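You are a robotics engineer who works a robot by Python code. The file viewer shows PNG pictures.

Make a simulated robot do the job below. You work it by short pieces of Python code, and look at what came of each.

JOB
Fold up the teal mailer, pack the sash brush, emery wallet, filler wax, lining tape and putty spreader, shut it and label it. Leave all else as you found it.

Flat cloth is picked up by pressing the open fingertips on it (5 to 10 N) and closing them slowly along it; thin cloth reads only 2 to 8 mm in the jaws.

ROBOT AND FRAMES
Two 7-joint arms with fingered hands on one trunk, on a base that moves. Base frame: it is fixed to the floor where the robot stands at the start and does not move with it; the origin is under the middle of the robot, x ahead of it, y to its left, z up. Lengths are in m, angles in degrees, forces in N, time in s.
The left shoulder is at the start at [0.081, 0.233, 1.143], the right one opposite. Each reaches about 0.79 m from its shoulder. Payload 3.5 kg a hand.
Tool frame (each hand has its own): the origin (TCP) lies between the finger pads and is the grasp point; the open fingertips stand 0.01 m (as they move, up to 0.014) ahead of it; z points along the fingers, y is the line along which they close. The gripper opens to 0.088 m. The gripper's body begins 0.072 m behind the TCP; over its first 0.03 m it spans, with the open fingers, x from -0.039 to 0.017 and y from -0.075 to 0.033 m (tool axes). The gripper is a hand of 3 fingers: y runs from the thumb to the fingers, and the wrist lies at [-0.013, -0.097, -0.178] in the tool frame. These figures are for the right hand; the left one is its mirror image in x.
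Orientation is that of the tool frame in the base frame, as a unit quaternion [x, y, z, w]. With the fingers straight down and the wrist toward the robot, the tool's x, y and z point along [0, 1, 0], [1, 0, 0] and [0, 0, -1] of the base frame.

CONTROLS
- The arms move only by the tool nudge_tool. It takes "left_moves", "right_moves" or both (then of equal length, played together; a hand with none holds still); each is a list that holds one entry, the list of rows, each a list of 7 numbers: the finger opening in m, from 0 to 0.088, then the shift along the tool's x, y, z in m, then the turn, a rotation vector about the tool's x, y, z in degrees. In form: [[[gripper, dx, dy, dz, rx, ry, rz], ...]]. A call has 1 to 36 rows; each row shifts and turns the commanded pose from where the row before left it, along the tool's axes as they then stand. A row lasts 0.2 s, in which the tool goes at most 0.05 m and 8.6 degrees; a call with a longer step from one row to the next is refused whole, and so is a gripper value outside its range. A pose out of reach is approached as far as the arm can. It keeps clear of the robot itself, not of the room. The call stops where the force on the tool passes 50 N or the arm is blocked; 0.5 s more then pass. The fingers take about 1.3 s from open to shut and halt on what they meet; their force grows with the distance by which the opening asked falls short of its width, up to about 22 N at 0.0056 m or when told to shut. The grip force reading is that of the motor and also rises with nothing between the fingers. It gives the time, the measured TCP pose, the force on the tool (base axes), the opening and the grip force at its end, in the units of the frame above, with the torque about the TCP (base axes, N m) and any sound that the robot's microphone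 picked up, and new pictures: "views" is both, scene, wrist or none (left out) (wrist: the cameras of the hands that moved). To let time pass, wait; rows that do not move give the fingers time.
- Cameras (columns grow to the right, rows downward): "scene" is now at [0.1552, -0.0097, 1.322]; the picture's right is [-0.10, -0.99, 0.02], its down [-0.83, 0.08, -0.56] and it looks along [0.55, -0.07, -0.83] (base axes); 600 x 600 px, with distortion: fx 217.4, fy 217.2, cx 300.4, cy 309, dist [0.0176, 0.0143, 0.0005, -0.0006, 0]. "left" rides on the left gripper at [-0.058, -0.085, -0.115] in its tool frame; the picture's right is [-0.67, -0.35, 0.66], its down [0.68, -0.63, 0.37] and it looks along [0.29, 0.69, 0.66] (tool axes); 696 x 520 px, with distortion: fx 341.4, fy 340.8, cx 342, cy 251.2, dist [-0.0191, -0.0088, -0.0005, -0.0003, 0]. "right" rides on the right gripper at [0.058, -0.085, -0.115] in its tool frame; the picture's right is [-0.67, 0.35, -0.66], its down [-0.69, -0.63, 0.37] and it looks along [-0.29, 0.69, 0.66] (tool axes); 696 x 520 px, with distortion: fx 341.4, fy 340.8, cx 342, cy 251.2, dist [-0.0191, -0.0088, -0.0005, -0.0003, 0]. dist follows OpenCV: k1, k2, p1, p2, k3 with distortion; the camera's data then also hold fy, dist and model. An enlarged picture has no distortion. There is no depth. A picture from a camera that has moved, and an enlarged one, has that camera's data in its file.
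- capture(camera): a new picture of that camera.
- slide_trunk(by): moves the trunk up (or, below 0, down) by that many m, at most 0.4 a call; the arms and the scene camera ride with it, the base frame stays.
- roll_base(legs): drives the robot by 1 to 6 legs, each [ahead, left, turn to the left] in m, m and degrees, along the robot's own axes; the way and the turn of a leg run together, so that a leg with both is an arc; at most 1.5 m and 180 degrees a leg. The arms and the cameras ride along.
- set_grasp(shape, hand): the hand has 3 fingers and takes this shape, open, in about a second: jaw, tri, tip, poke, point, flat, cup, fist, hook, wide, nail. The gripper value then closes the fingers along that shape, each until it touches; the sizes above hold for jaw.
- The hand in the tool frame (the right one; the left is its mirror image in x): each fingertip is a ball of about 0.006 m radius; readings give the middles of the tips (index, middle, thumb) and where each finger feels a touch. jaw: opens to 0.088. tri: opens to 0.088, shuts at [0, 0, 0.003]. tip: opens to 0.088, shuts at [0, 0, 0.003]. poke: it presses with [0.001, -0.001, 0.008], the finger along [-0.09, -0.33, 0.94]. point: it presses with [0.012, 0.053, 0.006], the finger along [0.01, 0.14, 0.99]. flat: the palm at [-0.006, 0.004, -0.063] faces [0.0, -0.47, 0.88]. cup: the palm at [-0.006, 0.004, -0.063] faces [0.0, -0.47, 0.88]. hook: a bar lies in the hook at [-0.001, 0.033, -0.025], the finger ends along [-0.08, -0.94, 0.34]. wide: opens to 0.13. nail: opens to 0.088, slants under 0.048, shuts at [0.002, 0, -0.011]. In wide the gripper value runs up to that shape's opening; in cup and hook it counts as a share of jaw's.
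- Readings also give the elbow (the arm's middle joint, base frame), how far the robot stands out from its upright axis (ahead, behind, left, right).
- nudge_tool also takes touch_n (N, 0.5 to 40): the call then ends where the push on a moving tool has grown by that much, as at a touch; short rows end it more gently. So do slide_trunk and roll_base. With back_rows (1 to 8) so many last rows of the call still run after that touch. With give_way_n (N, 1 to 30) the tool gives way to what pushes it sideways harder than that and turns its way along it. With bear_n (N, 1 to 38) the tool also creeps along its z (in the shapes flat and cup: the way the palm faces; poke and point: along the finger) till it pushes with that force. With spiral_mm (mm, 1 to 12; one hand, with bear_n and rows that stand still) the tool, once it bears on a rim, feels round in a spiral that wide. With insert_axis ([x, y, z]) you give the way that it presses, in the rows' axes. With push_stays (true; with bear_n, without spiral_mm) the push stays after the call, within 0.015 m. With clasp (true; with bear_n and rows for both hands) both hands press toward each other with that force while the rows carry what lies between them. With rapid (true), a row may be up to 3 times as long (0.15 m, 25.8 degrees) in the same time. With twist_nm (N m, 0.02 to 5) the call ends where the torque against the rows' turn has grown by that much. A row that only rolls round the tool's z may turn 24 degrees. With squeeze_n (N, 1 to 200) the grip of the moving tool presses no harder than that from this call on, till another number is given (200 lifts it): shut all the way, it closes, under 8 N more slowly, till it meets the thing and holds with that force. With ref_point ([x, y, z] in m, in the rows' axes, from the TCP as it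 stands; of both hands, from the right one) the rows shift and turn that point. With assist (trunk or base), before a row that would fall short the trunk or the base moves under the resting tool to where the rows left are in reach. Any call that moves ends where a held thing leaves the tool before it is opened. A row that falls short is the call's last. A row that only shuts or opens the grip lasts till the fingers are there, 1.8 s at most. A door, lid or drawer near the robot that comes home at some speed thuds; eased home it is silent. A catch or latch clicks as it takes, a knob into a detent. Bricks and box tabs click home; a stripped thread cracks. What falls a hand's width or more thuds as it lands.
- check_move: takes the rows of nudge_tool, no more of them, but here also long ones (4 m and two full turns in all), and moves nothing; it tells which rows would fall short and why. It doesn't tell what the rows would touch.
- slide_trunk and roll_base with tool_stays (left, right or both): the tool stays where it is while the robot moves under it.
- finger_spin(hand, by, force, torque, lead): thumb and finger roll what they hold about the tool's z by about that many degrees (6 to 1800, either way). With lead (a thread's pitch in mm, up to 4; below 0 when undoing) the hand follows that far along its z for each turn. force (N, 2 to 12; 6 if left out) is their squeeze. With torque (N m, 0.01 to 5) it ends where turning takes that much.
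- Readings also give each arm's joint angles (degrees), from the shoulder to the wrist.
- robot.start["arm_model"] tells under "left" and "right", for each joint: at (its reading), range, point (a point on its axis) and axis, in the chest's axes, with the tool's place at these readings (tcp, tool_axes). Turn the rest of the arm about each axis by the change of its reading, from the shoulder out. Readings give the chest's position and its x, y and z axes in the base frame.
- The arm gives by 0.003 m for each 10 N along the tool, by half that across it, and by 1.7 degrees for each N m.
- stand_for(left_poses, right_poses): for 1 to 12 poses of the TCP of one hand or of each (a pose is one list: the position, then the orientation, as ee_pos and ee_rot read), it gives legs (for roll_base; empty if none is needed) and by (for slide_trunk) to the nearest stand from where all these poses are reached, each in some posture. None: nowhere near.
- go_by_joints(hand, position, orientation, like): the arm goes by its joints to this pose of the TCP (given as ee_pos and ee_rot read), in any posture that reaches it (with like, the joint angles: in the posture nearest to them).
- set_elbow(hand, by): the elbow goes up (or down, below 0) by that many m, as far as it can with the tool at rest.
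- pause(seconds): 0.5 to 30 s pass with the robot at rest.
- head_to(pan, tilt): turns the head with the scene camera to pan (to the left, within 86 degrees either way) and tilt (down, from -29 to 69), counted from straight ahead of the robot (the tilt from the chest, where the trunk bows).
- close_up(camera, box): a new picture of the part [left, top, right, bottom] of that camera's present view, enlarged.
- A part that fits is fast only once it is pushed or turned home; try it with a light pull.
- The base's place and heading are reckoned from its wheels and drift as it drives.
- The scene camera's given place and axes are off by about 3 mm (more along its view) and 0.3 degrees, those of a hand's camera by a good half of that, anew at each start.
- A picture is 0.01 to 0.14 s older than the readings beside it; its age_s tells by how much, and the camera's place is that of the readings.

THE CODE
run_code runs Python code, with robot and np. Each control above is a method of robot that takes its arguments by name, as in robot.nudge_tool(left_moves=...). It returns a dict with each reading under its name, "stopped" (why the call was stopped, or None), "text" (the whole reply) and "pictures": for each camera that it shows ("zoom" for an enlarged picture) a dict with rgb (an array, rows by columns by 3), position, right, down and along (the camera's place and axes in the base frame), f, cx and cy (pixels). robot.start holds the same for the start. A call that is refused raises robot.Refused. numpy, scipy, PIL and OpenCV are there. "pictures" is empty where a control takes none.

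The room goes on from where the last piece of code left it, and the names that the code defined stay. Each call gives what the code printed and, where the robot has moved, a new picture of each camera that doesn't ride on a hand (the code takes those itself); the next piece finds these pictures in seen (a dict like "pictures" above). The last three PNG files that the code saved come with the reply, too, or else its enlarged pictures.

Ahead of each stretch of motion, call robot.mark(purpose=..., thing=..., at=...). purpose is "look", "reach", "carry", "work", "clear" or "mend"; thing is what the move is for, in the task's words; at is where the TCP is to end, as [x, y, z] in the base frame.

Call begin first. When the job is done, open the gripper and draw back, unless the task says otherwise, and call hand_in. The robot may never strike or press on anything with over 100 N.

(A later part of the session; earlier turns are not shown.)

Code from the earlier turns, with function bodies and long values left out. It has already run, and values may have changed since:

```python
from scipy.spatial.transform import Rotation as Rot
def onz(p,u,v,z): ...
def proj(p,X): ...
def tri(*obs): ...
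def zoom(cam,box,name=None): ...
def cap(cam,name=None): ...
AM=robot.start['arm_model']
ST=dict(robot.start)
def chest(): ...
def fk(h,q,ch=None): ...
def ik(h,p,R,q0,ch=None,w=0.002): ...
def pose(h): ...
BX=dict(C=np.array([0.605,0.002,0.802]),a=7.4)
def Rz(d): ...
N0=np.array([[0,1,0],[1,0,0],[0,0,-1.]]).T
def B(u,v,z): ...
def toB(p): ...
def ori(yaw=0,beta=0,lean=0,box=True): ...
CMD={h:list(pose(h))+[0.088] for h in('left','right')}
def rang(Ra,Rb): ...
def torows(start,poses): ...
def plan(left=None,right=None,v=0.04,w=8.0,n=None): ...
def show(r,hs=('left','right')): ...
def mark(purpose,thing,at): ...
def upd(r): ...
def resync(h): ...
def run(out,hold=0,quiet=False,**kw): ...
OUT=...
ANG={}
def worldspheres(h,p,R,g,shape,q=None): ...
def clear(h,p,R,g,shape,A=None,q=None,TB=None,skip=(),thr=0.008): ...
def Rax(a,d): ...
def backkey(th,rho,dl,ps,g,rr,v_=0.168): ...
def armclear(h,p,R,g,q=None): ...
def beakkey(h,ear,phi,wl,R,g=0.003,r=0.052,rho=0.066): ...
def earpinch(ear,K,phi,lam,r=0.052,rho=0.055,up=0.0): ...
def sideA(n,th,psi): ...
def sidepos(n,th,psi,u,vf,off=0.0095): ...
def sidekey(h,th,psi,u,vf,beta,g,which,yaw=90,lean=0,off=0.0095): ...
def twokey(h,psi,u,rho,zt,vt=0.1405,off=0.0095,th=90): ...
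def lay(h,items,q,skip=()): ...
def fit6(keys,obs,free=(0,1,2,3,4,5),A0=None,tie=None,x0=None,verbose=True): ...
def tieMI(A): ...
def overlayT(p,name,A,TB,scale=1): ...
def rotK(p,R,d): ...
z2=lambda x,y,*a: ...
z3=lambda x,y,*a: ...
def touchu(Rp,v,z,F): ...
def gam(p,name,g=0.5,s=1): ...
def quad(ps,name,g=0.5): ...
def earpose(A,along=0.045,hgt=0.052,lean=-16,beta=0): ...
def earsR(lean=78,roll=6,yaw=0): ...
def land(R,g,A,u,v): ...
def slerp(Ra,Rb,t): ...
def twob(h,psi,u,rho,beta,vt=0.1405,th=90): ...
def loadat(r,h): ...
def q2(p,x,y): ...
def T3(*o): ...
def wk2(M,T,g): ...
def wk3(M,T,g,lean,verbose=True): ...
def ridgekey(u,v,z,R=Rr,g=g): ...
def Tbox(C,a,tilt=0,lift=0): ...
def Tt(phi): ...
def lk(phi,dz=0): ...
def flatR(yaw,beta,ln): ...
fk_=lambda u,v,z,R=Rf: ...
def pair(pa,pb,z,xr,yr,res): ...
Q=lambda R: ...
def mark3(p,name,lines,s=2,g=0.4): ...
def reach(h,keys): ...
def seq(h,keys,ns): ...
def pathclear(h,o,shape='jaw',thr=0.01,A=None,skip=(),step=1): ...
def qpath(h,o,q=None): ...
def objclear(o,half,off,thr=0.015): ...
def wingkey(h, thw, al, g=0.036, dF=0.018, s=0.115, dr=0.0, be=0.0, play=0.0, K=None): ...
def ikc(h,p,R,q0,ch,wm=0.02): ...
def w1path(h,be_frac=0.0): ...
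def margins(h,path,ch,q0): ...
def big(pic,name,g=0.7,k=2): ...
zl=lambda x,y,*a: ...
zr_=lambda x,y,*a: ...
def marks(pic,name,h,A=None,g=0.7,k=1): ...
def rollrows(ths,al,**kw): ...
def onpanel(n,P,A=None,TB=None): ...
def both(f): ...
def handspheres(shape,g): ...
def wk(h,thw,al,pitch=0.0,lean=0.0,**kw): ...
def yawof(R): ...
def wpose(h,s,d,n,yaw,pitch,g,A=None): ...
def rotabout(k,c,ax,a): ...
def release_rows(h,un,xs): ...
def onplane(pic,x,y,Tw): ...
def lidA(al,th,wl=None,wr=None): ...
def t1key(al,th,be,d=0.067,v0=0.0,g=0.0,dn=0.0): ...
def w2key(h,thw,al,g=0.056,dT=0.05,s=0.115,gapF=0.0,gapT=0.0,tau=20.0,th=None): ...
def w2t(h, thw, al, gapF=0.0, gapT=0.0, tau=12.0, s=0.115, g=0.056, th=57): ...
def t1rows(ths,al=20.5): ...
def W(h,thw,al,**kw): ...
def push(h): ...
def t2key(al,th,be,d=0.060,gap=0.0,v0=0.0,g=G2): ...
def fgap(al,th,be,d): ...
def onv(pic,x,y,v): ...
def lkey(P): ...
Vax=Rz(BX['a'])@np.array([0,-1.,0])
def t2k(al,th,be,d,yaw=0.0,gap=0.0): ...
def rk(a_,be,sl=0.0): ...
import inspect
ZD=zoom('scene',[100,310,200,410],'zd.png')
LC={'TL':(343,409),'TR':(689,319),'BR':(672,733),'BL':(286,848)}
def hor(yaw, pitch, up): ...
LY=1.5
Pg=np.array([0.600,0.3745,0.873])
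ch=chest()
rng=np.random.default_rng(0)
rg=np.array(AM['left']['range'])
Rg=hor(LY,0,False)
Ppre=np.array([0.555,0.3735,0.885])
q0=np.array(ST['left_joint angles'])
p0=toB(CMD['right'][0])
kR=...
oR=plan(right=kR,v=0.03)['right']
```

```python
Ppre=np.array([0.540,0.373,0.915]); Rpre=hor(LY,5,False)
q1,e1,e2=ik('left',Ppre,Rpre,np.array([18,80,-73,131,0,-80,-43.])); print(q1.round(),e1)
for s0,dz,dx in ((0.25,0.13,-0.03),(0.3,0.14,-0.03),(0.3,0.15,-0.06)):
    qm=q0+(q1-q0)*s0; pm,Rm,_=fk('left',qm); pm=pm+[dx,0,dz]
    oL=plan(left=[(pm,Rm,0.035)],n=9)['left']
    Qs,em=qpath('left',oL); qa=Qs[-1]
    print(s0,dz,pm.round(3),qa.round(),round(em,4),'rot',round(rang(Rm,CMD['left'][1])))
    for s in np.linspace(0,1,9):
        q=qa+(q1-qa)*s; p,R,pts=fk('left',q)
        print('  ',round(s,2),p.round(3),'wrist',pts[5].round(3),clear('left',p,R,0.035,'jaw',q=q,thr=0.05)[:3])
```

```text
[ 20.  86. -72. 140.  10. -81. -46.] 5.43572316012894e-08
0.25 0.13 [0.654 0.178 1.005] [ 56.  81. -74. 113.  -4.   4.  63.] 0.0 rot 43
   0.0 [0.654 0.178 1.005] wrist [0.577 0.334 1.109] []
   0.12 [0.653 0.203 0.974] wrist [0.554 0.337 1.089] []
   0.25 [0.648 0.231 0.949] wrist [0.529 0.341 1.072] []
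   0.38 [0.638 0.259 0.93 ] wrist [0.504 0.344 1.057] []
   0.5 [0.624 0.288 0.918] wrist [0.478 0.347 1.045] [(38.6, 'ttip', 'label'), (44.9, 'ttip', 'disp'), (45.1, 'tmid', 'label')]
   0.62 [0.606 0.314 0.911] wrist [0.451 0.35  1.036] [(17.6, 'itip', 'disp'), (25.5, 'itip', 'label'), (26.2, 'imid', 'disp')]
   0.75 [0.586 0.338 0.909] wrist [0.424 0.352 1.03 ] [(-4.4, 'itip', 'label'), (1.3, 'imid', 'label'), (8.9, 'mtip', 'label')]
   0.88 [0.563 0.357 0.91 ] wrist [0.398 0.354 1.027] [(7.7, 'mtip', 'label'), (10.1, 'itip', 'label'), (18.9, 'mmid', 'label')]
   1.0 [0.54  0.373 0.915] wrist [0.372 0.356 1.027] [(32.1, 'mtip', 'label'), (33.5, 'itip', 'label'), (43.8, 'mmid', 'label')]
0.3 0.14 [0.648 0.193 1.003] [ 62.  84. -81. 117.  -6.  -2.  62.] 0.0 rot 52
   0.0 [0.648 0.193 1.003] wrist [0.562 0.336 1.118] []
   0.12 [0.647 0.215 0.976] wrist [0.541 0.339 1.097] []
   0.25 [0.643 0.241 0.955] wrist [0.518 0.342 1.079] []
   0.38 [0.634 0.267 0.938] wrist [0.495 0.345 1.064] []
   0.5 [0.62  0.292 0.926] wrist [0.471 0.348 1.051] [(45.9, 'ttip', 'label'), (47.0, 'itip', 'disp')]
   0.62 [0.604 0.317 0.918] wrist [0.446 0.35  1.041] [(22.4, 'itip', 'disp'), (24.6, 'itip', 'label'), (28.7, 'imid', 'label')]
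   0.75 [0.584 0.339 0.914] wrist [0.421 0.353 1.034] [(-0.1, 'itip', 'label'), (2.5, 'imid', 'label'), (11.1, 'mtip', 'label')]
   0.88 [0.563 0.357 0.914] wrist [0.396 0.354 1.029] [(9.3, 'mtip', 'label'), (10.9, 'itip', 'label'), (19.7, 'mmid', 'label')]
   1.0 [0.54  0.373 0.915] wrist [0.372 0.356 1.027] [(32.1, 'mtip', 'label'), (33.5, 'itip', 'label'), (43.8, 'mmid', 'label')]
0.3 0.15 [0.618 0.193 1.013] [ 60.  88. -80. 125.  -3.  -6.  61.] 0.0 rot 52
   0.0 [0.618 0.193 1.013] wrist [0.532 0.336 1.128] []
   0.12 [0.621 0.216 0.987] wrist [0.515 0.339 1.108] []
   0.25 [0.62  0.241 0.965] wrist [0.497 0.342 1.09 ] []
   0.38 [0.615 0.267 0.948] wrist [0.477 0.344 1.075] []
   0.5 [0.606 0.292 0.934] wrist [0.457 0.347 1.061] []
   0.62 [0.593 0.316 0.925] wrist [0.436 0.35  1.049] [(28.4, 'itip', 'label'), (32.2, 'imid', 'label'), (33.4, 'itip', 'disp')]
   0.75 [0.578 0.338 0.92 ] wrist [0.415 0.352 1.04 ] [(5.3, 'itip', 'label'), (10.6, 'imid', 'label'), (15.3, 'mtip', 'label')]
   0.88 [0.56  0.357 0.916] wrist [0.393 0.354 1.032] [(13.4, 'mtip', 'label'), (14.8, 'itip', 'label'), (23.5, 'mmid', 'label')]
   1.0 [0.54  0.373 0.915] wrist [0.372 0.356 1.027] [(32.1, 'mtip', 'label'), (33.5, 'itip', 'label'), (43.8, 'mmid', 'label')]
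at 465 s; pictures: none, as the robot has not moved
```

```python
def placeR(yw,tilt): return Rax(-Vax,tilt)@hor(BX['a']+yw,0,False)
print(Vax, placeR(0,25)[:,2])
for yw in (-20,-35,-50):
  R=hor(LY+yw,0,False)
  for nm,p,R in (('pre',Pg-0.05*R[:,2]+[0,0,0.015],R),('grasp',Pg,R),('place',B(-0.036,-0.02,0.124),placeR(yw,25))):
    sols=[]
    for i in range(30):
        q,e=ikc('left',p,R,rng.uniform(rg[:,0],rg[:,1]),ch)
        if e<0.001 and not any(np.abs(q-s).max()<25 for s in sols): sols.append(q)
    print(yw,nm)
    for s in sols:
        if s[2]<0: print('   ',s.round(),'elb',fk('left',s)[2][3].round(3))
```

```text
[-0.4625 -0.8866  0.    ] [ 0.8036 -0.4192 -0.4226]
-20 pre
    [ 18.  92. -78. 127. 124.  50. 111.] elb [0.32  0.599 1.213]
    [ 23.  92. -85. 127. -30. -51. -40.] elb [0.328 0.596 1.217]
    [ -8.  87. -46. 126. -25. -42. -58.] elb [0.275 0.61  1.187]
    [ -4.  88. -52. 126. 131.  43. 103.] elb [0.285 0.608 1.193]
-20 grasp
    [ 27.  86. -81. 119. 133.  46. 109.] elb [0.347 0.586 1.19 ]
    [ 28.  86. -82. 119. -23. -46. -47.] elb [0.348 0.585 1.19 ]
    [ -5.  76. -39. 118. -10. -35. -81.] elb [0.274 0.598 1.135]
-20 place
    [ 74.  30. -83. 100.  68. -65. -99.] elb [0.521 0.307 1.155]
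    [  93.   29. -106.  100. -138.   45.   70.] elb [0.531 0.269 1.243]
    [  51.   21.  -56.   99.   65.  -89. -111.] elb [0.465 0.309 1.045]
-35 pre
    [  6.  95. -64. 118. -65. -28. -28.] elb [0.302 0.605 1.228]
    [ -28.   78.  -16.  116.  -15.   -6. -101.] elb [0.216 0.613 1.165]
    [-14.  90. -39. 117. 107.  19. 132.] elb [0.27  0.613 1.208]
    [ 27.  97. -89. 118. -65. -34. -23.] elb [0.325 0.597 1.24 ]
-35 grasp
    [  2.  84. -48. 112. -43. -16. -59.] elb [0.297 0.602 1.173]
    [ -10.   78.  -32.  112.  -11.  -10. -100.] elb [0.265 0.603 1.145]
    [ -20.   53.   -5.  111. -126.   28.  -24.] elb [0.19  0.565 1.055]
    [ 33.  90. -88. 113. -55. -30. -32.] elb [0.35  0.587 1.211]
    [ 11.  87. -61. 113. 119.  21. 123.] elb [0.316 0.598 1.188]
-35 place
    [ 111.   21. -134.   97.  158.    6.  164.] elb [0.51  0.214 1.319]
    [  65.   34.  -74.   97.   78.  -57. -130.] elb [0.508 0.34  1.123]
    [  73.   35.  -84.   97. -127.   48.   28.] elb [0.521 0.333 1.16 ]
    [ 26. -15. -10.  95. 158. 116. -56.] elb [0.318 0.196 0.966]
-50 pre
    [  56.   95. -120.  107.   58.   38.  172.] elb [0.356 0.583 1.256]
    [  31.   97.  -91.  107. -112.  -31.   15.] elb [0.33  0.595 1.244]
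    [-27.  72.  -7. 105. -58.  26. -86.] elb [0.207 0.607 1.139]
    [ -23.   82.  -19.  105.  -22.   19. -111.] elb [0.24  0.614 1.176]
-50 grasp
    [ -9.  77. -29. 103. -42.  14. -90.] elb [0.269 0.602 1.145]
    [  56.   88. -116.  104.   68.   33.  169.] elb [0.383 0.57  1.233]
    [  32.   90.  -85.  104. -111.  -22.   11.] elb [0.348 0.588 1.213]
    [-15.  68. -15. 103. 118. -24. 123.] elb [0.238 0.593 1.107]
    [-14.  69. -17. 103. -71.  23. -71.] elb [0.242 0.595 1.111]
-50 place
    [  45.   23.  -43.   90.   90.  -80. -162.] elb [0.45  0.33  1.029]
    [  94.   33. -115.   90.  145.  -15.  159.] elb [0.533 0.291 1.253]
    [ 71.  37. -83.  90. -98.  42.  -8.] elb [0.519 0.344 1.155]
at 465 s; pictures: none, as the robot has not moved
```

```python
YW=-20
Rg=hor(LY+YW,0,False)
Ppre=np.array([0.545,0.385,0.945]); Rpre=hor(LY+YW,0,False)
q1,e1,e2=ik('left',Ppre,Rpre,np.array([23,92,-85,127,-30,-51,-40.])); print(q1.round(),e1)
for s0,dz,dx in ((0.2,0.10,-0.03),(0.25,0.13,-0.03),(0.3,0.15,-0.04)):
    qm=q0+(q1-q0)*s0; pm,Rm,_=fk('left',qm); pm=pm+[dx,0,dz]
    oL=plan(left=[(pm,Rm,0.035)],n=9)['left']
    Qs,em=qpath('left',oL); qa=Qs[-1]
    print(s0,dz,pm.round(3),qa.round(),round(em,4),'rot',round(rang(Rm,CMD['left'][1])))
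    for s in np.linspace(0,1,9):
        q=qa+(q1-qa)*s; p,R,pts=fk('left',q)
        print('  ',round(s,2),p.round(3),'wrist',pts[5].round(3),clear('left',p,R,0.035,'jaw',q=q,thr=0.06)[:3])
```

```text
[ 26. 102. -83. 138. -25. -51. -43.] 5.893465354080871e-08
0.2 0.1 [0.652 0.187 0.987] [ 51.  79. -70. 106.  -7.  18.  59.] 0.0 rot 38
   0.0 [0.652 0.187 0.987] wrist [0.595 0.354 1.087] []
   0.12 [0.648 0.221 0.955] wrist [0.57  0.367 1.072] []
   0.25 [0.641 0.255 0.931] wrist [0.543 0.379 1.059] [(56.5, 'ttip', 'disp')]
   0.38 [0.631 0.288 0.917] wrist [0.516 0.391 1.049] [(32.8, 'ttip', 'label'), (38.8, 'ttip', 'disp'), (39.1, 'tmid', 'label')]
   0.5 [0.618 0.318 0.911] wrist [0.487 0.401 1.042] [(19.6, 'itip', 'disp'), (26.1, 'imid', 'disp'), (26.8, 'itip', 'label')]
   0.62 [0.603 0.342 0.912] wrist [0.458 0.41  1.037] [(1.4, 'itip', 'label'), (2.1, 'imid', 'label'), (12.0, 'iknu', 'label')]
   0.75 [0.585 0.362 0.919] wrist [0.429 0.418 1.036] [(4.9, 'itip', 'label'), (5.7, 'imid', 'label'), (11.2, 'mtip', 'label')]
   0.88 [0.566 0.376 0.931] wrist [0.4   0.425 1.037] [(18.6, 'itip', 'label'), (21.9, 'mtip', 'label'), (23.5, 'imid', 'label')]
   1.0 [0.545 0.385 0.945] wrist [0.372 0.429 1.042] [(41.0, 'itip', 'label'), (42.7, 'mtip', 'label'), (45.3, 'imid', 'label')]
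0.25 0.13 [0.646 0.206 1.004] [ 57.  85. -75. 112. -12.  14.  61.] 0.0 rot 47
   0.0 [0.646 0.206 1.004] wrist [0.581 0.362 1.116] []
   0.12 [0.644 0.236 0.975] wrist [0.558 0.374 1.097] []
   0.25 [0.639 0.267 0.953] wrist [0.534 0.384 1.081] []
   0.38 [0.63  0.296 0.938] wrist [0.508 0.395 1.067] [(51.5, 'ttip', 'label'), (58.9, 'itip', 'disp'), (59.4, 'tmid', 'label')]
   0.5 [0.618 0.322 0.93 ] wrist [0.481 0.404 1.056] [(32.7, 'itip', 'label'), (34.6, 'itip', 'disp'), (36.0, 'imid', 'label')]
   0.62 [0.603 0.344 0.928] wrist [0.454 0.412 1.048] [(15.6, 'imid', 'label'), (16.3, 'itip', 'label'), (17.8, 'iknu', 'label')]
   0.75 [0.585 0.362 0.931] wrist [0.426 0.419 1.043] [(14.5, 'imid', 'label'), (15.8, 'itip', 'label'), (21.1, 'mmid', 'label')]
   0.88 [0.566 0.376 0.937] wrist [0.399 0.425 1.041] [(23.5, 'itip', 'label'), (26.8, 'imid', 'label'), (26.8, 'mtip', 'label')]
   1.0 [0.545 0.385 0.945] wrist [0.372 0.429 1.042] [(41.0, 'itip', 'label'), (42.7, 'mtip', 'label'), (45.3, 'imid', 'label')]
0.3 0.15 [0.63  0.225 1.014] [ 62.  91. -82. 119. -17.   9.  62.] 0.0 rot 57
   0.0 [0.63  0.225 1.014] wrist [0.557 0.37  1.135] []
   0.12 [0.63  0.251 0.989] wrist [0.537 0.38  1.115] []
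   0.25 [0.627 0.277 0.969] wrist [0.516 0.389 1.097] []
   0.38 [0.621 0.302 0.955] wrist [0.493 0.397 1.082] []
   0.5 [0.611 0.325 0.947] wrist [0.47  0.405 1.069] [(43.7, 'itip', 'label'), (46.0, 'imid', 'label'), (50.1, 'itip', 'disp')]
   0.62 [0.598 0.345 0.942] wrist [0.446 0.413 1.058] [(28.4, 'imid', 'label'), (29.1, 'iknu', 'label'), (29.7, 'itip', 'label')]
   0.75 [0.582 0.361 0.941] wrist [0.421 0.419 1.05 ] [(24.5, 'imid', 'label'), (25.8, 'itip', 'label'), (30.1, 'iknu', 'label')]
   0.88 [0.564 0.375 0.942] wrist [0.397 0.425 1.045] [(29.0, 'itip', 'label'), (31.3, 'imid', 'label'), (32.2, 'mtip', 'label')]
   1.0 [0.545 0.385 0.945] wrist [0.372 0.429 1.042] [(41.0, 'itip', 'label'), (42.7, 'mtip', 'label'), (45.3, 'imid', 'label')]
at 465 s; pictures: none, as the robot has not moved
```

```python
print({k:ST[k] for k in ST if 'trunk' in k})
OUT_=dict(OUT); OUT.clear()
res=[]
for yw in (-20,-30):
 for Ppre in ([0.545,0.385,0.90],[0.53,0.385,0.90],[0.545,0.35,0.90],[0.535,0.33,0.895],[0.54,0.30,0.895]):
  Ppre=np.array(Ppre); q1,e1,e2=ik('left',Ppre,hor(LY+yw,0,False),np.array([23,92,-85,127,-30,-51,-40.]))
  for s0,dz,dx in ((0.25,0.11,-0.07),(0.35,0.14,-0.07),(0.35,0.14,-0.10),(0.45,0.14,-0.07)):
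    qm=q0+(q1-q0)*s0; pm,Rm,_=fk('left',qm); pm=pm+[dx,0,dz]
    qa,e,_=ik('left',pm,Rm,qm)
    mc=99;zm=9
    for s in np.linspace(0,1,13):
        q=qa+(q1-qa)*s; p,R,pts=fk('left',q); c=clear('left',p,R,0.035,'jaw',q=q,thr=0.08); zm=min(zm,p[2])
        if c: mc=min(mc,c[0][0])
    res.append((mc,yw,Ppre.tolist(),(s0,dz,dx),pm.round(3).tolist(),qa.round().tolist(),q1.round().tolist(),round(zm,3)))
OUT.update(OUT_)
for r_ in sorted(res,reverse=True)[:22]: print(r_)
```

```text
{'trunk travel left (down, up)': [-0.303, 0.151]}
(37.9, -20, [0.54, 0.3, 0.895], (0.35, 0.14, -0.1), [0.559, 0.189, 0.979], [48.0, 88.0, -74.0, 134.0, 10.0, -14.0, 31.0], [28.0, 80.0, -85.0, 135.0, -10.0, -69.0, -53.0], np.float64(0.895))
(37.9, -30, [0.54, 0.3, 0.895], (0.35, 0.14, -0.1), [0.557, 0.2, 0.983], [52.0, 91.0, -78.0, 133.0, 6.0, -7.0, 30.0], [30.0, 85.0, -87.0, 133.0, -22.0, -54.0, -55.0], np.float64(0.895))
(37.5, -20, [0.54, 0.3, 0.895], (0.45, 0.14, -0.07), [0.574, 0.214, 0.966], [52.0, 88.0, -80.0, 134.0, 14.0, -21.0, 13.0], [28.0, 80.0, -85.0, 135.0, -10.0, -69.0, -53.0], np.float64(0.895))
(37.4, -20, [0.54, 0.3, 0.895], (0.35, 0.14, -0.07), [0.589, 0.189, 0.979], [56.0, 86.0, -80.0, 128.0, 12.0, -10.0, 30.0], [28.0, 80.0, -85.0, 135.0, -10.0, -69.0, -53.0], np.float64(0.894))
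(36.8, -30, [0.54, 0.3, 0.895], (0.45, 0.14, -0.07), [0.573, 0.225, 0.97], [59.0, 92.0, -87.0, 133.0, 9.0, -12.0, 11.0], [30.0, 85.0, -87.0, 133.0, -22.0, -54.0, -55.0], np.float64(0.895))
(36.6, -30, [0.54, 0.3, 0.895], (0.35, 0.14, -0.07), [0.587, 0.2, 0.983], [60.0, 89.0, -84.0, 127.0, 5.0, -3.0, 31.0], [30.0, 85.0, -87.0, 133.0, -22.0, -54.0, -55.0], np.float64(0.895))
(35.9, -20, [0.54, 0.3, 0.895], (0.25, 0.11, -0.07), [0.603, 0.165, 0.973], [48.0, 80.0, -71.0, 120.0, 7.0, 1.0, 43.0], [28.0, 80.0, -85.0, 135.0, -10.0, -69.0, -53.0], np.float64(0.886))
(35.3, -30, [0.54, 0.3, 0.895], (0.25, 0.11, -0.07), [0.601, 0.174, 0.976], [50.0, 82.0, -73.0, 119.0, 3.0, 6.0, 43.0], [30.0, 85.0, -87.0, 133.0, -22.0, -54.0, -55.0], np.float64(0.889))
(27.7, -30, [0.535, 0.33, 0.895], (0.35, 0.14, -0.07), [0.586, 0.219, 0.977], [33.0, 88.0, -55.0, 126.0, -97.0, 12.0, 121.0], [26.0, 90.0, -87.0, 131.0, -30.0, -49.0, -50.0], np.float64(0.895))
(26.6, -20, [0.535, 0.33, 0.895], (0.35, 0.14, -0.1), [0.557, 0.208, 0.975], [48.0, 91.0, -75.0, 134.0, 7.0, -11.0, 32.0], [25.0, 85.0, -85.0, 134.0, -17.0, -64.0, -49.0], np.float64(0.895))
(24.9, -30, [0.535, 0.33, 0.895], (0.35, 0.14, -0.1), [0.556, 0.219, 0.977], [51.0, 94.0, -79.0, 133.0, 2.0, -5.0, 32.0], [26.0, 90.0, -87.0, 131.0, -30.0, -49.0, -50.0], np.float64(0.895))
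(24.0, -20, [0.535, 0.33, 0.895], (0.45, 0.14, -0.07), [0.571, 0.237, 0.961], [52.0, 92.0, -82.0, 134.0, 11.0, -17.0, 13.0], [25.0, 85.0, -85.0, 134.0, -17.0, -64.0, -49.0], np.float64(0.895))
(22.7, -20, [0.535, 0.33, 0.895], (0.35, 0.14, -0.07), [0.587, 0.208, 0.975], [56.0, 89.0, -82.0, 128.0, 9.0, -7.0, 31.0], [25.0, 85.0, -85.0, 134.0, -17.0, -64.0, -49.0], np.float64(0.893))
(21.6, -30, [0.535, 0.33, 0.895], (0.45, 0.14, -0.07), [0.571, 0.249, 0.964], [59.0, 95.0, -91.0, 132.0, 5.0, -9.0, 13.0], [26.0, 90.0, -87.0, 131.0, -30.0, -49.0, -50.0], np.float64(0.895))
(15.9, -20, [0.53, 0.385, 0.9], (0.35, 0.14, -0.1), [0.555, 0.243, 0.969], [48.0, 96.0, -78.0, 133.0, 2.0, -5.0, 34.0], [22.0, 95.0, -85.0, 132.0, -30.0, -55.0, -40.0], np.float64(0.899))
(14.8, -30, [0.535, 0.33, 0.895], (0.25, 0.11, -0.07), [0.6, 0.188, 0.971], [49.0, 84.0, -73.0, 119.0, 0.0, 7.0, 45.0], [26.0, 90.0, -87.0, 131.0, -30.0, -49.0, -50.0], np.float64(0.887))
(14.6, -20, [0.535, 0.33, 0.895], (0.25, 0.11, -0.07), [0.601, 0.179, 0.969], [48.0, 82.0, -72.0, 119.0, 5.0, 3.0, 44.0], [25.0, 85.0, -85.0, 134.0, -17.0, -64.0, -49.0], np.float64(0.883))
(14.6, -30, [0.53, 0.385, 0.9], (0.35, 0.14, -0.1), [0.555, 0.256, 0.968], [52.0, 98.0, -83.0, 132.0, -7.0, -0.0, 38.0], [22.0, 98.0, -86.0, 128.0, -47.0, -43.0, -36.0], np.float64(0.9))
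(14.5, -30, [0.545, 0.385, 0.9], (0.45, 0.14, -0.07), [0.577, 0.291, 0.961], [17.0, 96.0, -43.0, 129.0, -104.0, 14.0, 108.0], [23.0, 97.0, -85.0, 126.0, -46.0, -41.0, -36.0], np.float64(0.9))
(12.3, -20, [0.53, 0.385, 0.9], (0.45, 0.14, -0.07), [0.569, 0.28, 0.955], [55.0, 98.0, -88.0, 133.0, 6.0, -10.0, 14.0], [22.0, 95.0, -85.0, 132.0, -30.0, -55.0, -40.0], np.float64(0.898))
(11.9, -20, [0.545, 0.35, 0.9], (0.35, 0.14, -0.1), [0.561, 0.219, 0.979], [49.0, 93.0, -76.0, 133.0, 6.0, -8.0, 32.0], [26.0, 89.0, -85.0, 133.0, -20.0, -59.0, -48.0], np.float64(0.9))
(11.6, -30, [0.53, 0.385, 0.9], (0.45, 0.14, -0.07), [0.57, 0.295, 0.955], [66.0, 100.0, -101.0, 131.0, -5.0, -3.0, 19.0], [22.0, 98.0, -86.0, 128.0, -47.0, -43.0, -36.0], np.float64(0.9))
at 465 s; pictures: none, as the robot has not moved
```

```python
c0,A0=chest(); OUT.clear()
def clearq(h,q,ch,g=0.056,thr=0.08):
    p,R,pts=fk(h,q,ch); return p,clear(h,p,R,g,'jaw',thr=thr)
for up in (0.08,0.11,0.14):
  ch2=(c0+[0,0,up],A0)
  for yw,Ppre in ((0,[0.52,0.372,0.93]),(-15,[0.525,0.385,0.93]),(0,[0.53,0.372,0.96]),(0,[0.50,0.372,0.93])):
    Ppre=np.array(Ppre); q1,e1,e2=ik('left',Ppre,hor(LY+yw,0,False),np.array([23,80,-80,127,-10,-60,-45.]),ch2)
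    L=[clearq('left',q0+(q1-q0)*s,ch2) for s in np.linspace(0,1,15)]
    print(up,yw,Ppre,q1.round(),'zmin',round(min(l[0][2] for l in L),3),min([l[1][0] for l in L if l[1]]))
  for nm,h,p,R,sd in (('grasp','left',Pg,hor(LY,0,False),[23,77,-73,123,3,-73,-47]),('place','left',B(-0.036,-0.02,0.124),placeR(0,25),[70,20,-80,95,65,-90,-75]),('press','right',B(0.045,-0.02,0.09),ori(45,20),[60,40,-80,100,27,-70,100])):
    q,e=ikc(h,p,R,np.array(sd,float),ch2); print('    ',nm,q.round(),round(e,4))
OUT.update(OUT_)
```

```text
0.08 0 [0.52  0.372 0.93 ] [ 13.  75. -77. 128.  -7. -83. -39.] zmin 0.856 (-8.0, 'tmid', 'label')
0.08 -15 [0.525 0.385 0.93 ] [ 16.  84. -83. 125. -27. -62. -39.] zmin 0.86 (-8.0, 'tmid', 'label')
0.08 0 [0.53  0.372 0.96 ] [ 16.  79. -76. 133.  -3. -84. -40.] zmin 0.879 (1.8, 'itip', 'label')
0.08 0 [0.5   0.372 0.93 ] [ 10.  75. -77. 130.  -9. -86. -38.] zmin 0.849 (-6.7, 'ttip', 'label')
     grasp [ 15.  65. -68. 107.  -9. -65. -49.] 0.0
     place [ 62.  15. -80.  85.  56. -84. -80.] 0.0
     press [ 49.  36. -72.  79.  10. -29.  75.] 0.0
0.11 0 [0.52  0.372 0.93 ] [ 13.  71. -77. 122. -11. -81. -38.] zmin 0.869 (-5.7, 'ttip', 'label')
0.11 -15 [0.525 0.385 0.93 ] [ 16.  79. -83. 118. -30. -61. -38.] zmin 0.872 (-6.7, 'ttip', 'label')
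0.11 0 [0.53  0.372 0.96 ] [ 15.  75. -76. 127.  -6. -82. -40.] zmin 0.89 (1.7, 'itip', 'label')
0.11 0 [0.5   0.372 0.93 ] [ 10.  71. -78. 123. -13. -83. -37.] zmin 0.862 (-6.7, 'ttip', 'label')
     grasp [ 15.  61. -69. 100. -13. -63. -47.] 0.0
     place [ 59.  13. -81.  80.  52. -80. -83.] 0.0
     press [ 47.  32. -71.  73.   4. -25.  76.] 0.0
0.14 0 [0.52  0.372 0.93 ] [ 12.  67. -78. 115. -14. -79. -37.] zmin 0.879 (5.1, 'ttip', 'label')
0.14 -15 [0.525 0.385 0.93 ] [ 15.  74. -84. 112. -33. -60. -35.] zmin 0.882 (1.3, 'mtip', 'label')
0.14 0 [0.53  0.372 0.96 ] [ 14.  71. -77. 121. -10. -80. -39.] zmin 0.902 (1.0, 'itip', 'label')
0.14 0 [0.5   0.372 0.93 ] [  9.  67. -78. 117. -16. -81. -36.] zmin 0.873 (-0.9, 'ttip', 'label')
     grasp [ 15.  56. -70.  92. -18. -59. -45.] 0.0
     place [ 56.  11. -82.  74.  47. -75. -85.] 0.0
     press [ 44.  28. -70.  65.  -3. -19.  76.] 0.0
at 465 s; pictures: none, as the robot has not moved
```

```python
OUT.clear()
for up in (0.10,0.12):
  ch2=(c0+[0,0,up],A0)
  for yw,Ppre in ((0,[0.51,0.30,0.93]),(0,[0.51,0.33,0.96]),(0,[0.50,0.35,0.97]),(0,[0.50,0.37,0.99]),(-15,[0.50,0.33,0.96]),(-15,[0.50,0.30,0.93])):
   for pit in (0,10):
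    Ppre=np.array(Ppre); q1,e1,e2=ik('left',Ppre,hor(LY+yw,pit,False),np.array([13,70,-77,122,-10,-80,-40.]),ch2)
    L=[clearq('left',q0+(q1-q0)*s,ch2) for s in np.linspace(0,1,21)]
    print(up,yw,pit,Ppre,q1.round(),'zmin',round(min(l[0][2] for l in L),3),min([l[1][0] for l in L if l[1]]))
OUT.update(OUT_)
```

```text
0.1 0 0 [0.51 0.3  0.93] [ 12.  59. -74. 125.  -3. -94. -45.] zmin 0.862 (34.3, 'itip', 'table')
0.1 0 10 [0.51 0.3  0.93] [ 17.  63. -74. 129.  12. -92. -48.] zmin 0.879 (43.4, 'ttip', 'disp')
0.1 0 0 [0.51 0.33 0.96] [ 12.  68. -74. 132.  -2. -92. -44.] zmin 0.88 (25.6, 'ttip', 'disp')
0.1 0 10 [0.51 0.33 0.96] [ 18.  72. -74. 136.  13. -90. -47.] zmin 0.899 (40.0, 'ttip', 'disp')
0.1 0 0 [0.5  0.35 0.97] [ 10.  73. -74. 134.  -4. -91. -41.] zmin 0.881 (16.1, 'ttip', 'label')
0.1 0 10 [0.5  0.35 0.97] [ 16.  78. -75. 139.  10. -87. -46.] zmin 0.901 (32.3, 'ttip', 'label')
0.1 0 0 [0.5  0.37 0.99] [ 10.  80. -74. 138.  -5. -89. -40.] zmin 0.892 (16.8, 'ttip', 'label')
0.1 0 10 [0.5  0.37 0.99] [ 17.  85. -75. 142.   9. -83. -45.] zmin 0.914 (30.8, 'itip', 'label')
0.1 -15 0 [0.5  0.33 0.96] [ 15.  77. -82. 132. -19. -74. -47.] zmin 0.881 (18.4, 'ttip', 'disp')
0.1 -15 10 [0.5  0.33 0.96] [ 20.  81. -81. 136.  -3. -70. -55.] zmin 0.901 (37.1, 'ttip', 'label')
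0.1 -15 0 [0.5  0.3  0.93] [ 16.  68. -83. 126. -17. -77. -48.] zmin 0.864 (29.0, 'ttip', 'disp')
0.1 -15 10 [0.5  0.3  0.93] [ 21.  72. -83. 131.  -1. -75. -56.] zmin 0.883 (40.6, 'ttip', 'disp')
0.12 0 0 [0.51 0.3  0.93] [ 12.  57. -75. 121.  -6. -91. -44.] zmin 0.87 (35.8, 'ttip', 'disp')
0.12 0 10 [0.51 0.3  0.93] [ 17.  61. -75. 125.   9. -90. -48.] zmin 0.886 (45.4, 'ttip', 'disp')
0.12 0 0 [0.51 0.33 0.96] [ 12.  66. -75. 127.  -5. -90. -43.] zmin 0.888 (29.9, 'ttip', 'disp')
0.12 0 10 [0.51 0.33 0.96] [ 17.  70. -75. 132.  10. -88. -47.] zmin 0.906 (44.5, 'ttip', 'label')
0.12 0 0 [0.5  0.35 0.97] [ 10.  71. -75. 130.  -7. -89. -41.] zmin 0.89 (21.7, 'ttip', 'label')
0.12 0 10 [0.5  0.35 0.97] [ 16.  75. -76. 135.   7. -85. -46.] zmin 0.908 (37.9, 'ttip', 'label')
0.12 0 0 [0.5  0.37 0.99] [ 10.  77. -75. 134.  -7. -87. -39.] zmin 0.901 (23.9, 'itip', 'label')
0.12 0 10 [0.5  0.37 0.99] [ 16.  82. -76. 138.   7. -82. -45.] zmin 0.921 (33.4, 'itip', 'label')
0.12 -15 0 [0.5  0.33 0.96] [ 15.  75. -83. 128. -21. -73. -46.] zmin 0.889 (23.3, 'ttip', 'label')
0.12 -15 10 [0.5  0.33 0.96] [ 19.  78. -82. 132.  -5. -69. -55.] zmin 0.908 (42.1, 'ttip', 'label')
0.12 -15 0 [0.5  0.3  0.93] [ 16.  66. -84. 122. -19. -75. -47.] zmin 0.872 (28.8, 'ttip', 'disp')
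0.12 -15 10 [0.5  0.3  0.93] [ 20.  69. -84. 126.  -4. -73. -55.] zmin 0.889 (43.6, 'ttip', 'disp')
at 465 s; pictures: none, as the robot has not moved
```

```python
mark('clear','teal mailer lid',pose('right')[0]+[0,0,0.10])
r=upd(robot.slide_trunk(by=0.10)); show(r)
for h in ('left','right'):
    CMD[h][0],CMD[h][1]=pose(h); resync(h)
print(ST['chest position'],ST['chest axes'])
ZL=cap('left','l.png'); ZR=cap('right','r.png'); S=cap('scene')
bb=proj(S,[B(0,0,0.06)])[0]; print(bb)
Z2=zoom('scene',[bb[0]-65,bb[1]-65,bb[0]+65,bb[1]+65],'z.png')
```

```text
t 466.6 stopped: None
  left pos [0.7072, 0.1184, 1.0592] box [-0.016   0.2011  0.2562] F [ 0.2 -1.   0.1] gap 0.0536 gf 0.0 q [47.3, 50.3, -65.0, 65.8, -6.0, 49.8, 67.0] elb [0.4499, 0.4531, 1.2133]
  right pos [0.5842, -0.0147, 0.9639] box [-0.0635  0.0262  0.1609] F [-0.9  0.1 -0.4] gap 0.0858 gf 0.2 q [46.6, 13.1, -75.8, 90.0, 25.3, -116.6, 136.5] elb [0.318, -0.2103, 1.1282]
[0.1083, 0.0925, 1.3293] [[0.9754, -0.2204, -0.0105], [0.2204, 0.9754, -0.0011], [0.0105, -0.0013, 0.9999]]
[296.6167 346.006 ]
at 467 s; pictures: scene, l.png, r.png, z.png
```

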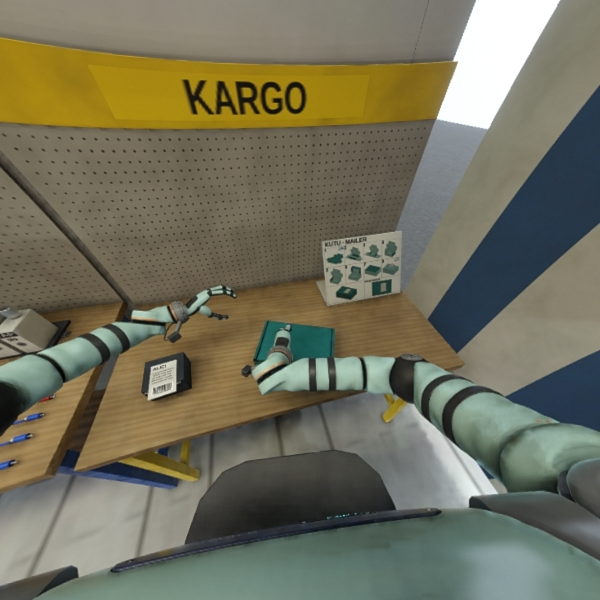

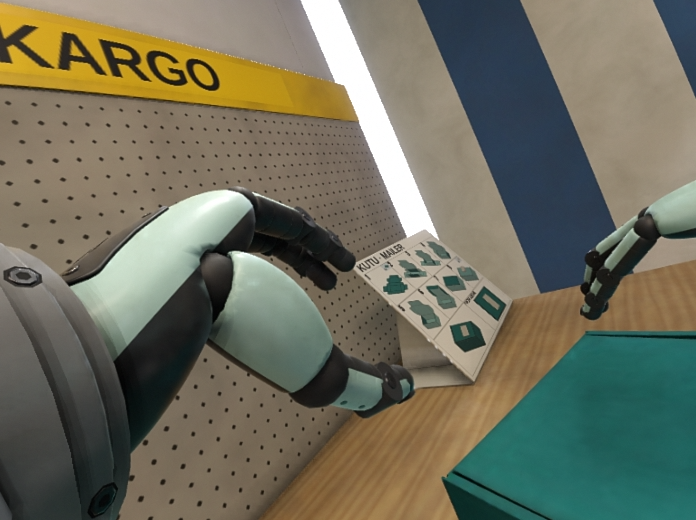

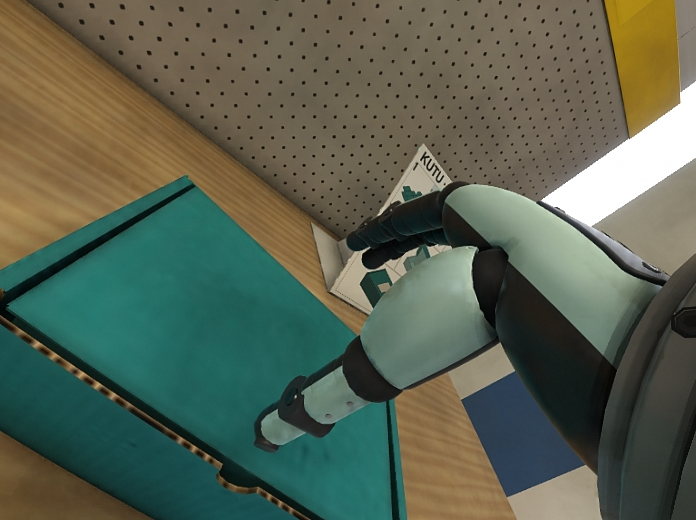

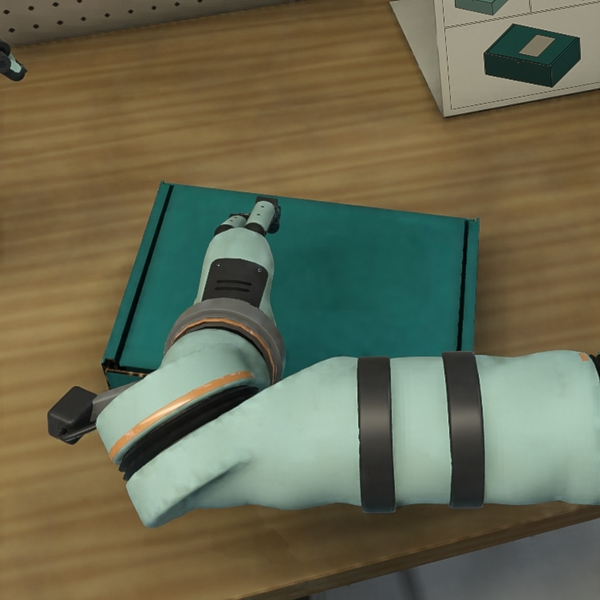

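```python
print(ST['time'],ST['left_joint angles'],ST['right_joint angles'])
S=cap('scene'); bb=proj(S,[[0.65,0.375,0.86]])[0]
ZD2=zoom('scene',[bb[0]-50,bb[1]-50,bb[0]+50,bb[1]+50]); big(ZD2,'zd.png',0.8,2)
q0=np.array(ST['left_joint angles']); ch2=chest()
OUT.clear()
for yw,pit,Ppre in ((0,12,[0.51,0.31,0.94]),(-5,12,[0.51,0.32,0.95]),(-10,12,[0.51,0.32,0.95])):
    Ppre=np.array(Ppre); q1,e1,e2=ik('left',Ppre,hor(LY+yw,pit,False),np.array([17,65,-75,128,10,-88,-48.]))
    L=[clearq('left',q0+(q1-q0)*s,ch2) for s in np.linspace(0,1,21)]
    print(yw,pit,Ppre,q1.round(),'zmin',round(min(l[0][2] for l in L),3),min([l[1][0] for l in L if l[1]]))
    print(min(armclear('left',*fk('left',q0+(q1-q0)*s)[:2],0.056,q0+(q1-q0)*s) for s in np.linspace(0,1,11)))
OUT.update(OUT_)
```

```text
466.6 [47.3, 50.3, -65.0, 65.8, -6.0, 49.8, 67.0] [46.6, 13.1, -75.8, 90.0, 25.3, -116.6, 136.5]
0 12 [0.51 0.31 0.94] [ 18.  65. -75. 130.  17. -90. -50.] zmin 0.897 (47.2, 'ttip', 'disp')
(0.106, 'flange', 'cam')
-5 12 [0.51 0.32 0.95] [ 19.  71. -77. 132.  13. -82. -54.] zmin 0.907 (49.0, 'ttip', 'disp')
(0.118, 'flange', 'cam')
-10 12 [0.51 0.32 0.95] [ 20.  74. -79. 132.   9. -75. -57.] zmin 0.909 (48.4, 'itip', 'label')
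(0.119, 'palm', 'cam')
at 467 s; pictures: zd.png
```

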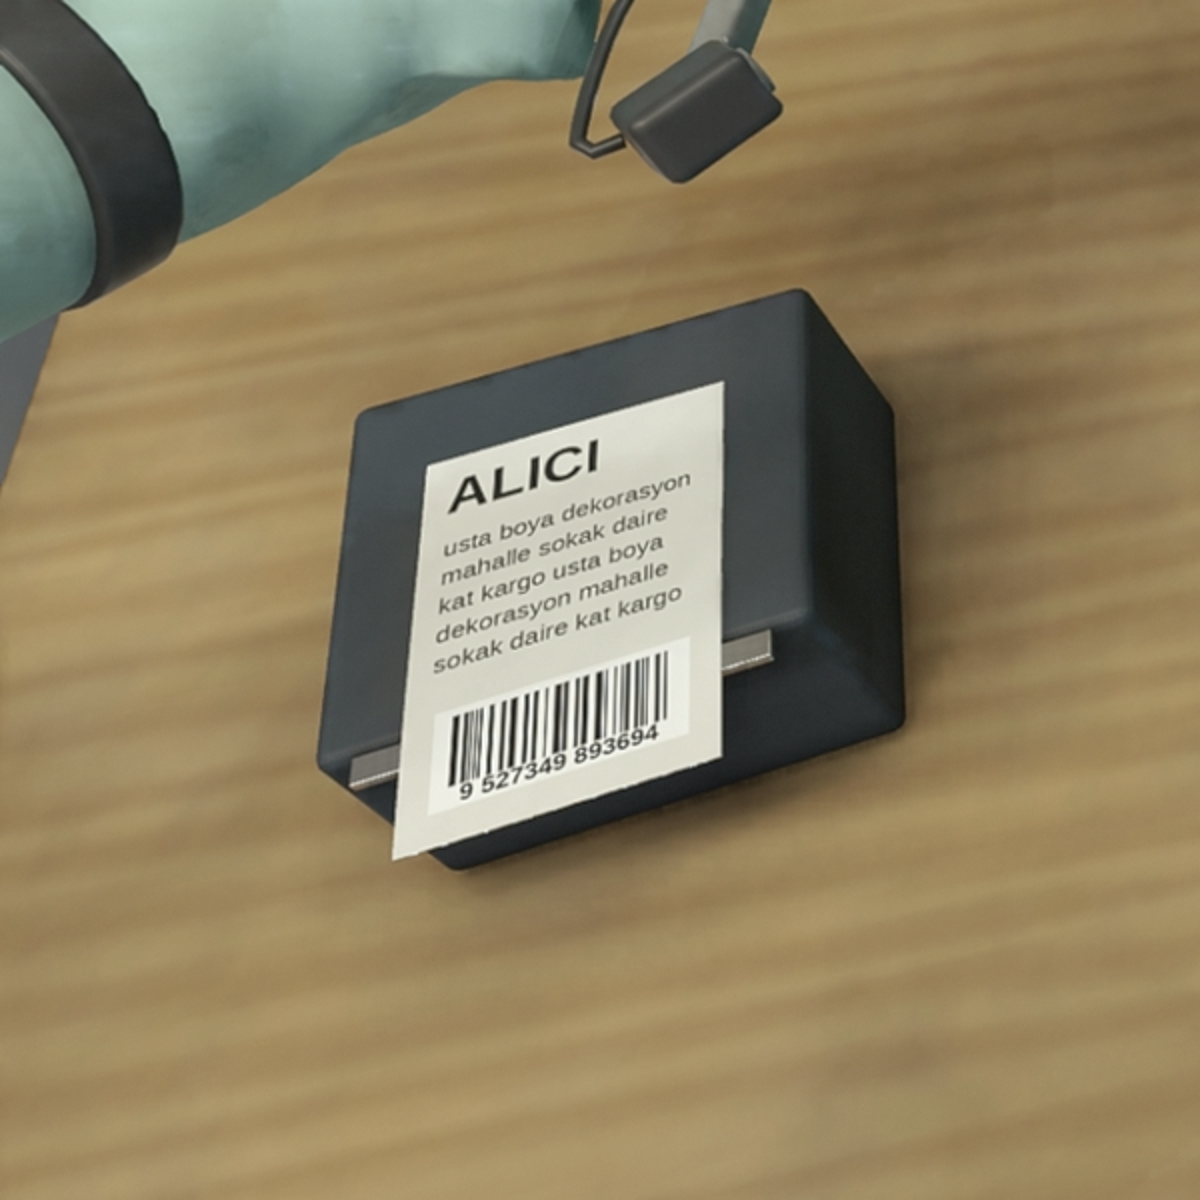

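```python
LC2={'TL':(427,465),'TR':(724,381),'BR':(721,757),'BL':(392,860)}
for k in LC:
    print(k,tri((ZD,LC[k][0]/2-.25,LC[k][1]/2-.25),(ZD2,LC2[k][0]/2-.25,LC2[k][1]/2-.25)), onz(ZD2,LC2[k][0]/2-.25,LC2[k][1]/2-.25,0.873).round(4))
Ppre=np.array([0.51,0.32,0.95]); Rpre=hor(LY-5,12,False)
q1,e1,e2=ik('left',Ppre,Rpre,np.array([19,71,-77,132,13,-82,-54.]))
mark('reach','label',Ppre)
r=upd(robot.go_by_joints(hand='left',position=Ppre.tolist(),orientation=Rot.from_matrix(Rpre).as_quat().tolist(),like=q1.tolist())); show(r)
CMD['left'][0],CMD['left'][1]=pose('left'); resync('left')
ZL=cap('left'); big(ZL,'l.png',0.8,2)
```

```text
TL (array([0.6981, 0.4143, 0.876 ]), [0.0, 0.0]) [0.7003 0.416  0.873 ]
TR (array([0.703 , 0.3395, 0.8719]), [0.0001, 0.0001]) [0.7021 0.339  0.873 ]
BR (array([0.5878, 0.3359, 0.8709]), [0.0, 0.0]) [0.5866 0.335  0.873 ]
BL (array([0.5852, 0.4123, 0.872 ]), [0.0002, 0.0002]) [0.5848 0.4117 0.873 ]
t 469.2 stopped: None
  left pos [0.51, 0.3194, 0.9495] box [-0.2838  0.2881  0.1465] F [-0.1 -0.7  0.5] gap 0.0537 gf 0.1 q [18.0, 71.5, -75.1, 132.4, 13.0, -81.4, -54.7] elb [0.3311, 0.565, 1.219]
  right pos [0.583, -0.0158, 0.9641] box [-0.0641  0.0247  0.1611] F [0.5 0.7 0.1] gap 0.0858 gf 0.1 q [46.7, 13.2, -75.8, 89.9, 25.4, -116.4, 136.5] elb [0.3155, -0.2162, 1.1292]
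at 469 s; pictures: scene, l.png
```

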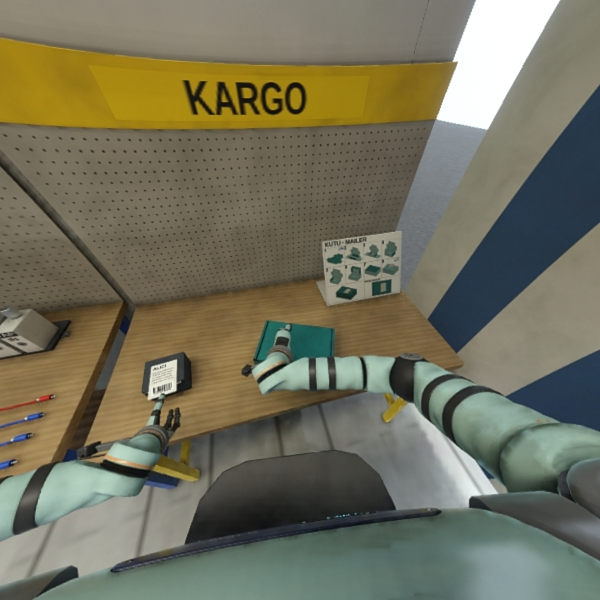

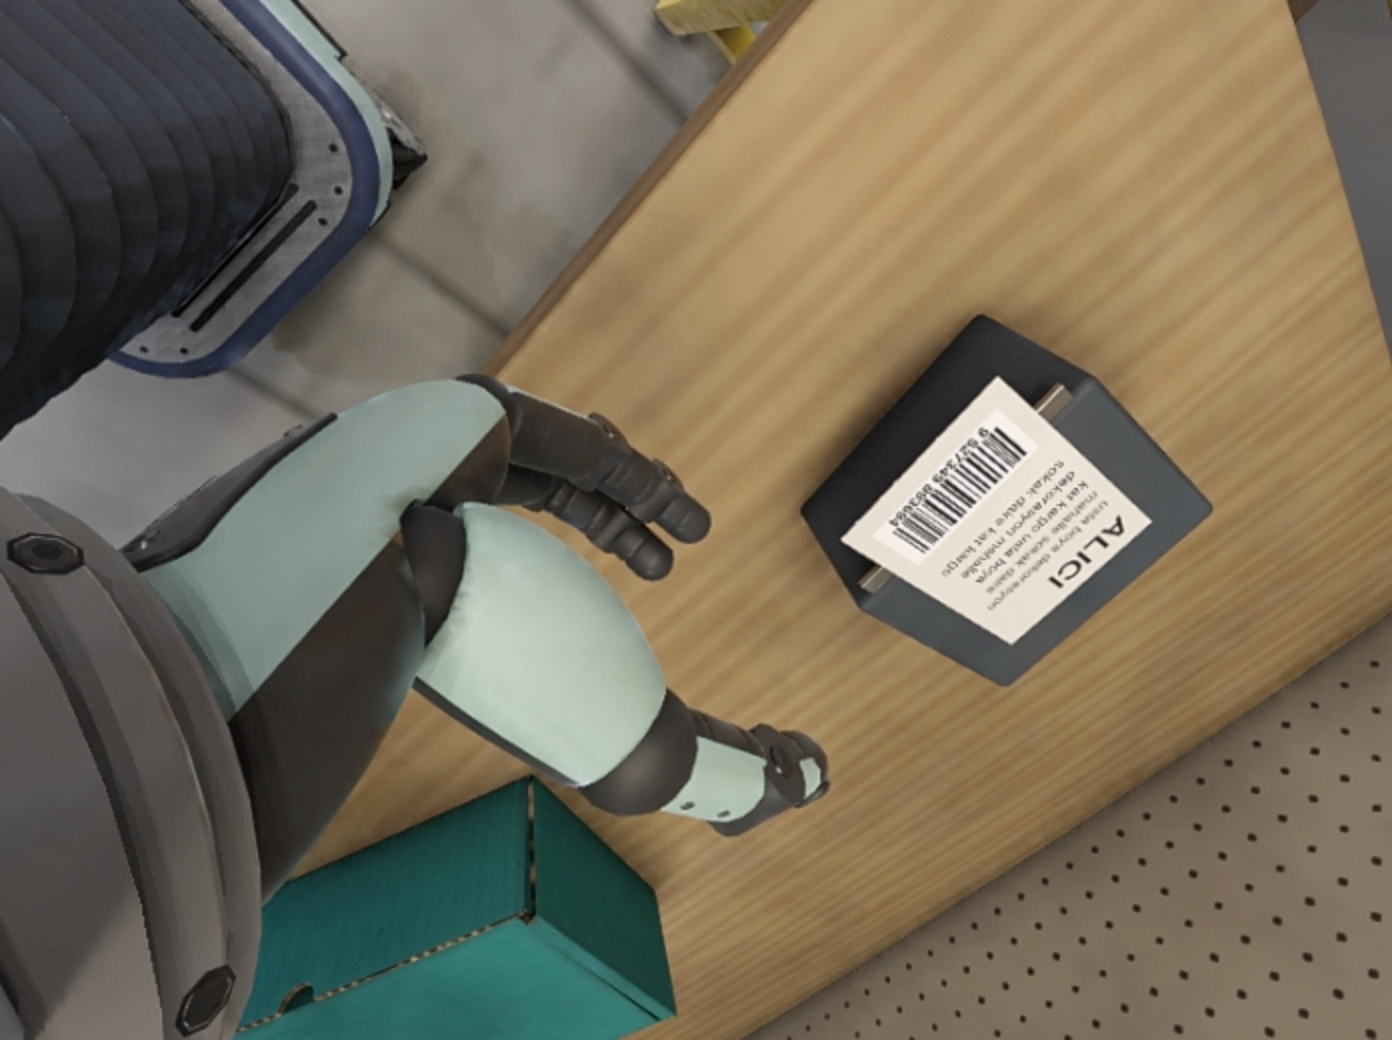

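```python
ZL1=ZL
LC3={'BL':(998,376),'BR':(841,541),'TR':(1013,644),'TL':(1152,521)}
LP={}
for k in LC:
    X,e=tri((ZD,LC[k][0]/2-.25,LC[k][1]/2-.25),(ZD2,LC2[k][0]/2-.25,LC2[k][1]/2-.25),(ZL,LC3[k][0]/2-.25,LC3[k][1]/2-.25)); LP[k]=X
    print(k,X.round(4),e,onz(ZL,LC3[k][0]/2-.25,LC3[k][1]/2-.25,0.873).round(4))
print([round(float(np.linalg.norm(LP[a]-LP[b])),4) for a,b in(('TL','TR'),('TR','BR'),('BR','BL'),('BL','TL'))])
ZLz=zoom('left',[390,150,620,350]); big(ZLz,'lz.png',0.8,1)
```

```text
TL [0.6939 0.4108 0.8803] [0.0007, 0.0012, 0.0019] [0.7024 0.4104 0.873 ]
TR [0.697  0.3358 0.879 ] [0.0001, 0.0007, 0.0007] [0.7052 0.3339 0.873 ]
BR [0.5827 0.3321 0.8795] [0.0004, 0.0003, 0.0002] [0.5889 0.3302 0.873 ]
BL [0.5789 0.4062 0.8821] [0.0002, 0.0009, 0.0006] [0.5864 0.4069 0.873 ]
[0.0751, 0.1143, 0.0742, 0.1151]
at 469 s; pictures: lz.png
```

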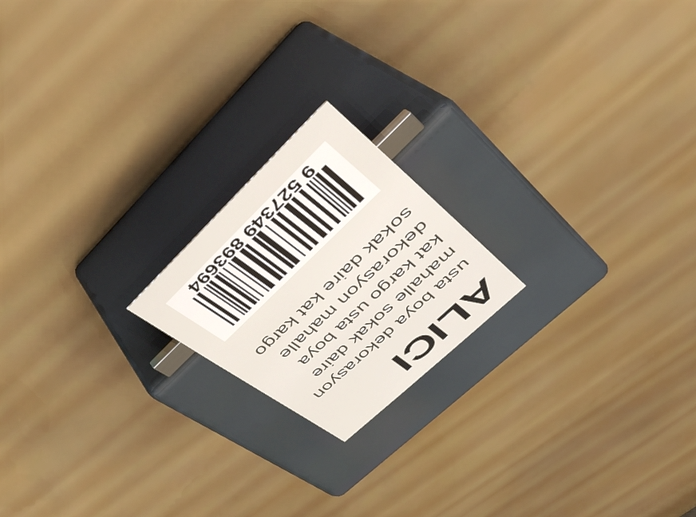

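```python
YW=-20; Rg=hor(LY+YW,0,False)
E=np.array([0.5845,0.3705,0.877])
Pp=E-0.03*Rg[:,2]
o=plan(left=[(np.array([0.528,0.365,0.905]),hor(LY-14,5,False),0.046),(Pp,Rg,0.04)],v=0.025)['left']
pathclear('left',o,thr=0.02); print(len(o))
t=robot.check_move(left_moves=[torows(CMD['left'],o)])['text']; print(t)
if t.startswith('every'):
    mark('reach','label',Pp)
    r=run({'left':o})
    ZL=cap('left'); big(ZL,'l.png',0.8,2)
```

```text
left 4 [0.556 0.38  0.877] [(18.0, 'itip', 'label')] 0.0
left q end [ 14.  71. -80. 102. -39. -46. -40.]
5
every row is in reach
left fingertips at the last pose, as now bent (base frame): [[0.561, 0.384, 0.843], [0.556, 0.37, 0.843], [0.558, 0.38, 0.911]]
  left err mm [ 0.7 -0.1  0.5] cmd-target [-0.1  0.4  0.4] deg 0.48
t 470.7 stopped: None
  left pos [0.5566, 0.3796, 0.8775] box [-0.2704  0.3631  0.0745] F [-0.4 -0.2 -0.3] gap 0.0404 gf 0.0 q [12.7, 70.6, -77.6, 102.1, -40.3, -45.6, -40.0] elb [0.3099, 0.5717, 1.2085]
  > left joints allow a turn about the tool's z of: [170.0, -20.0]
at 471 s; pictures: scene, l.png
```

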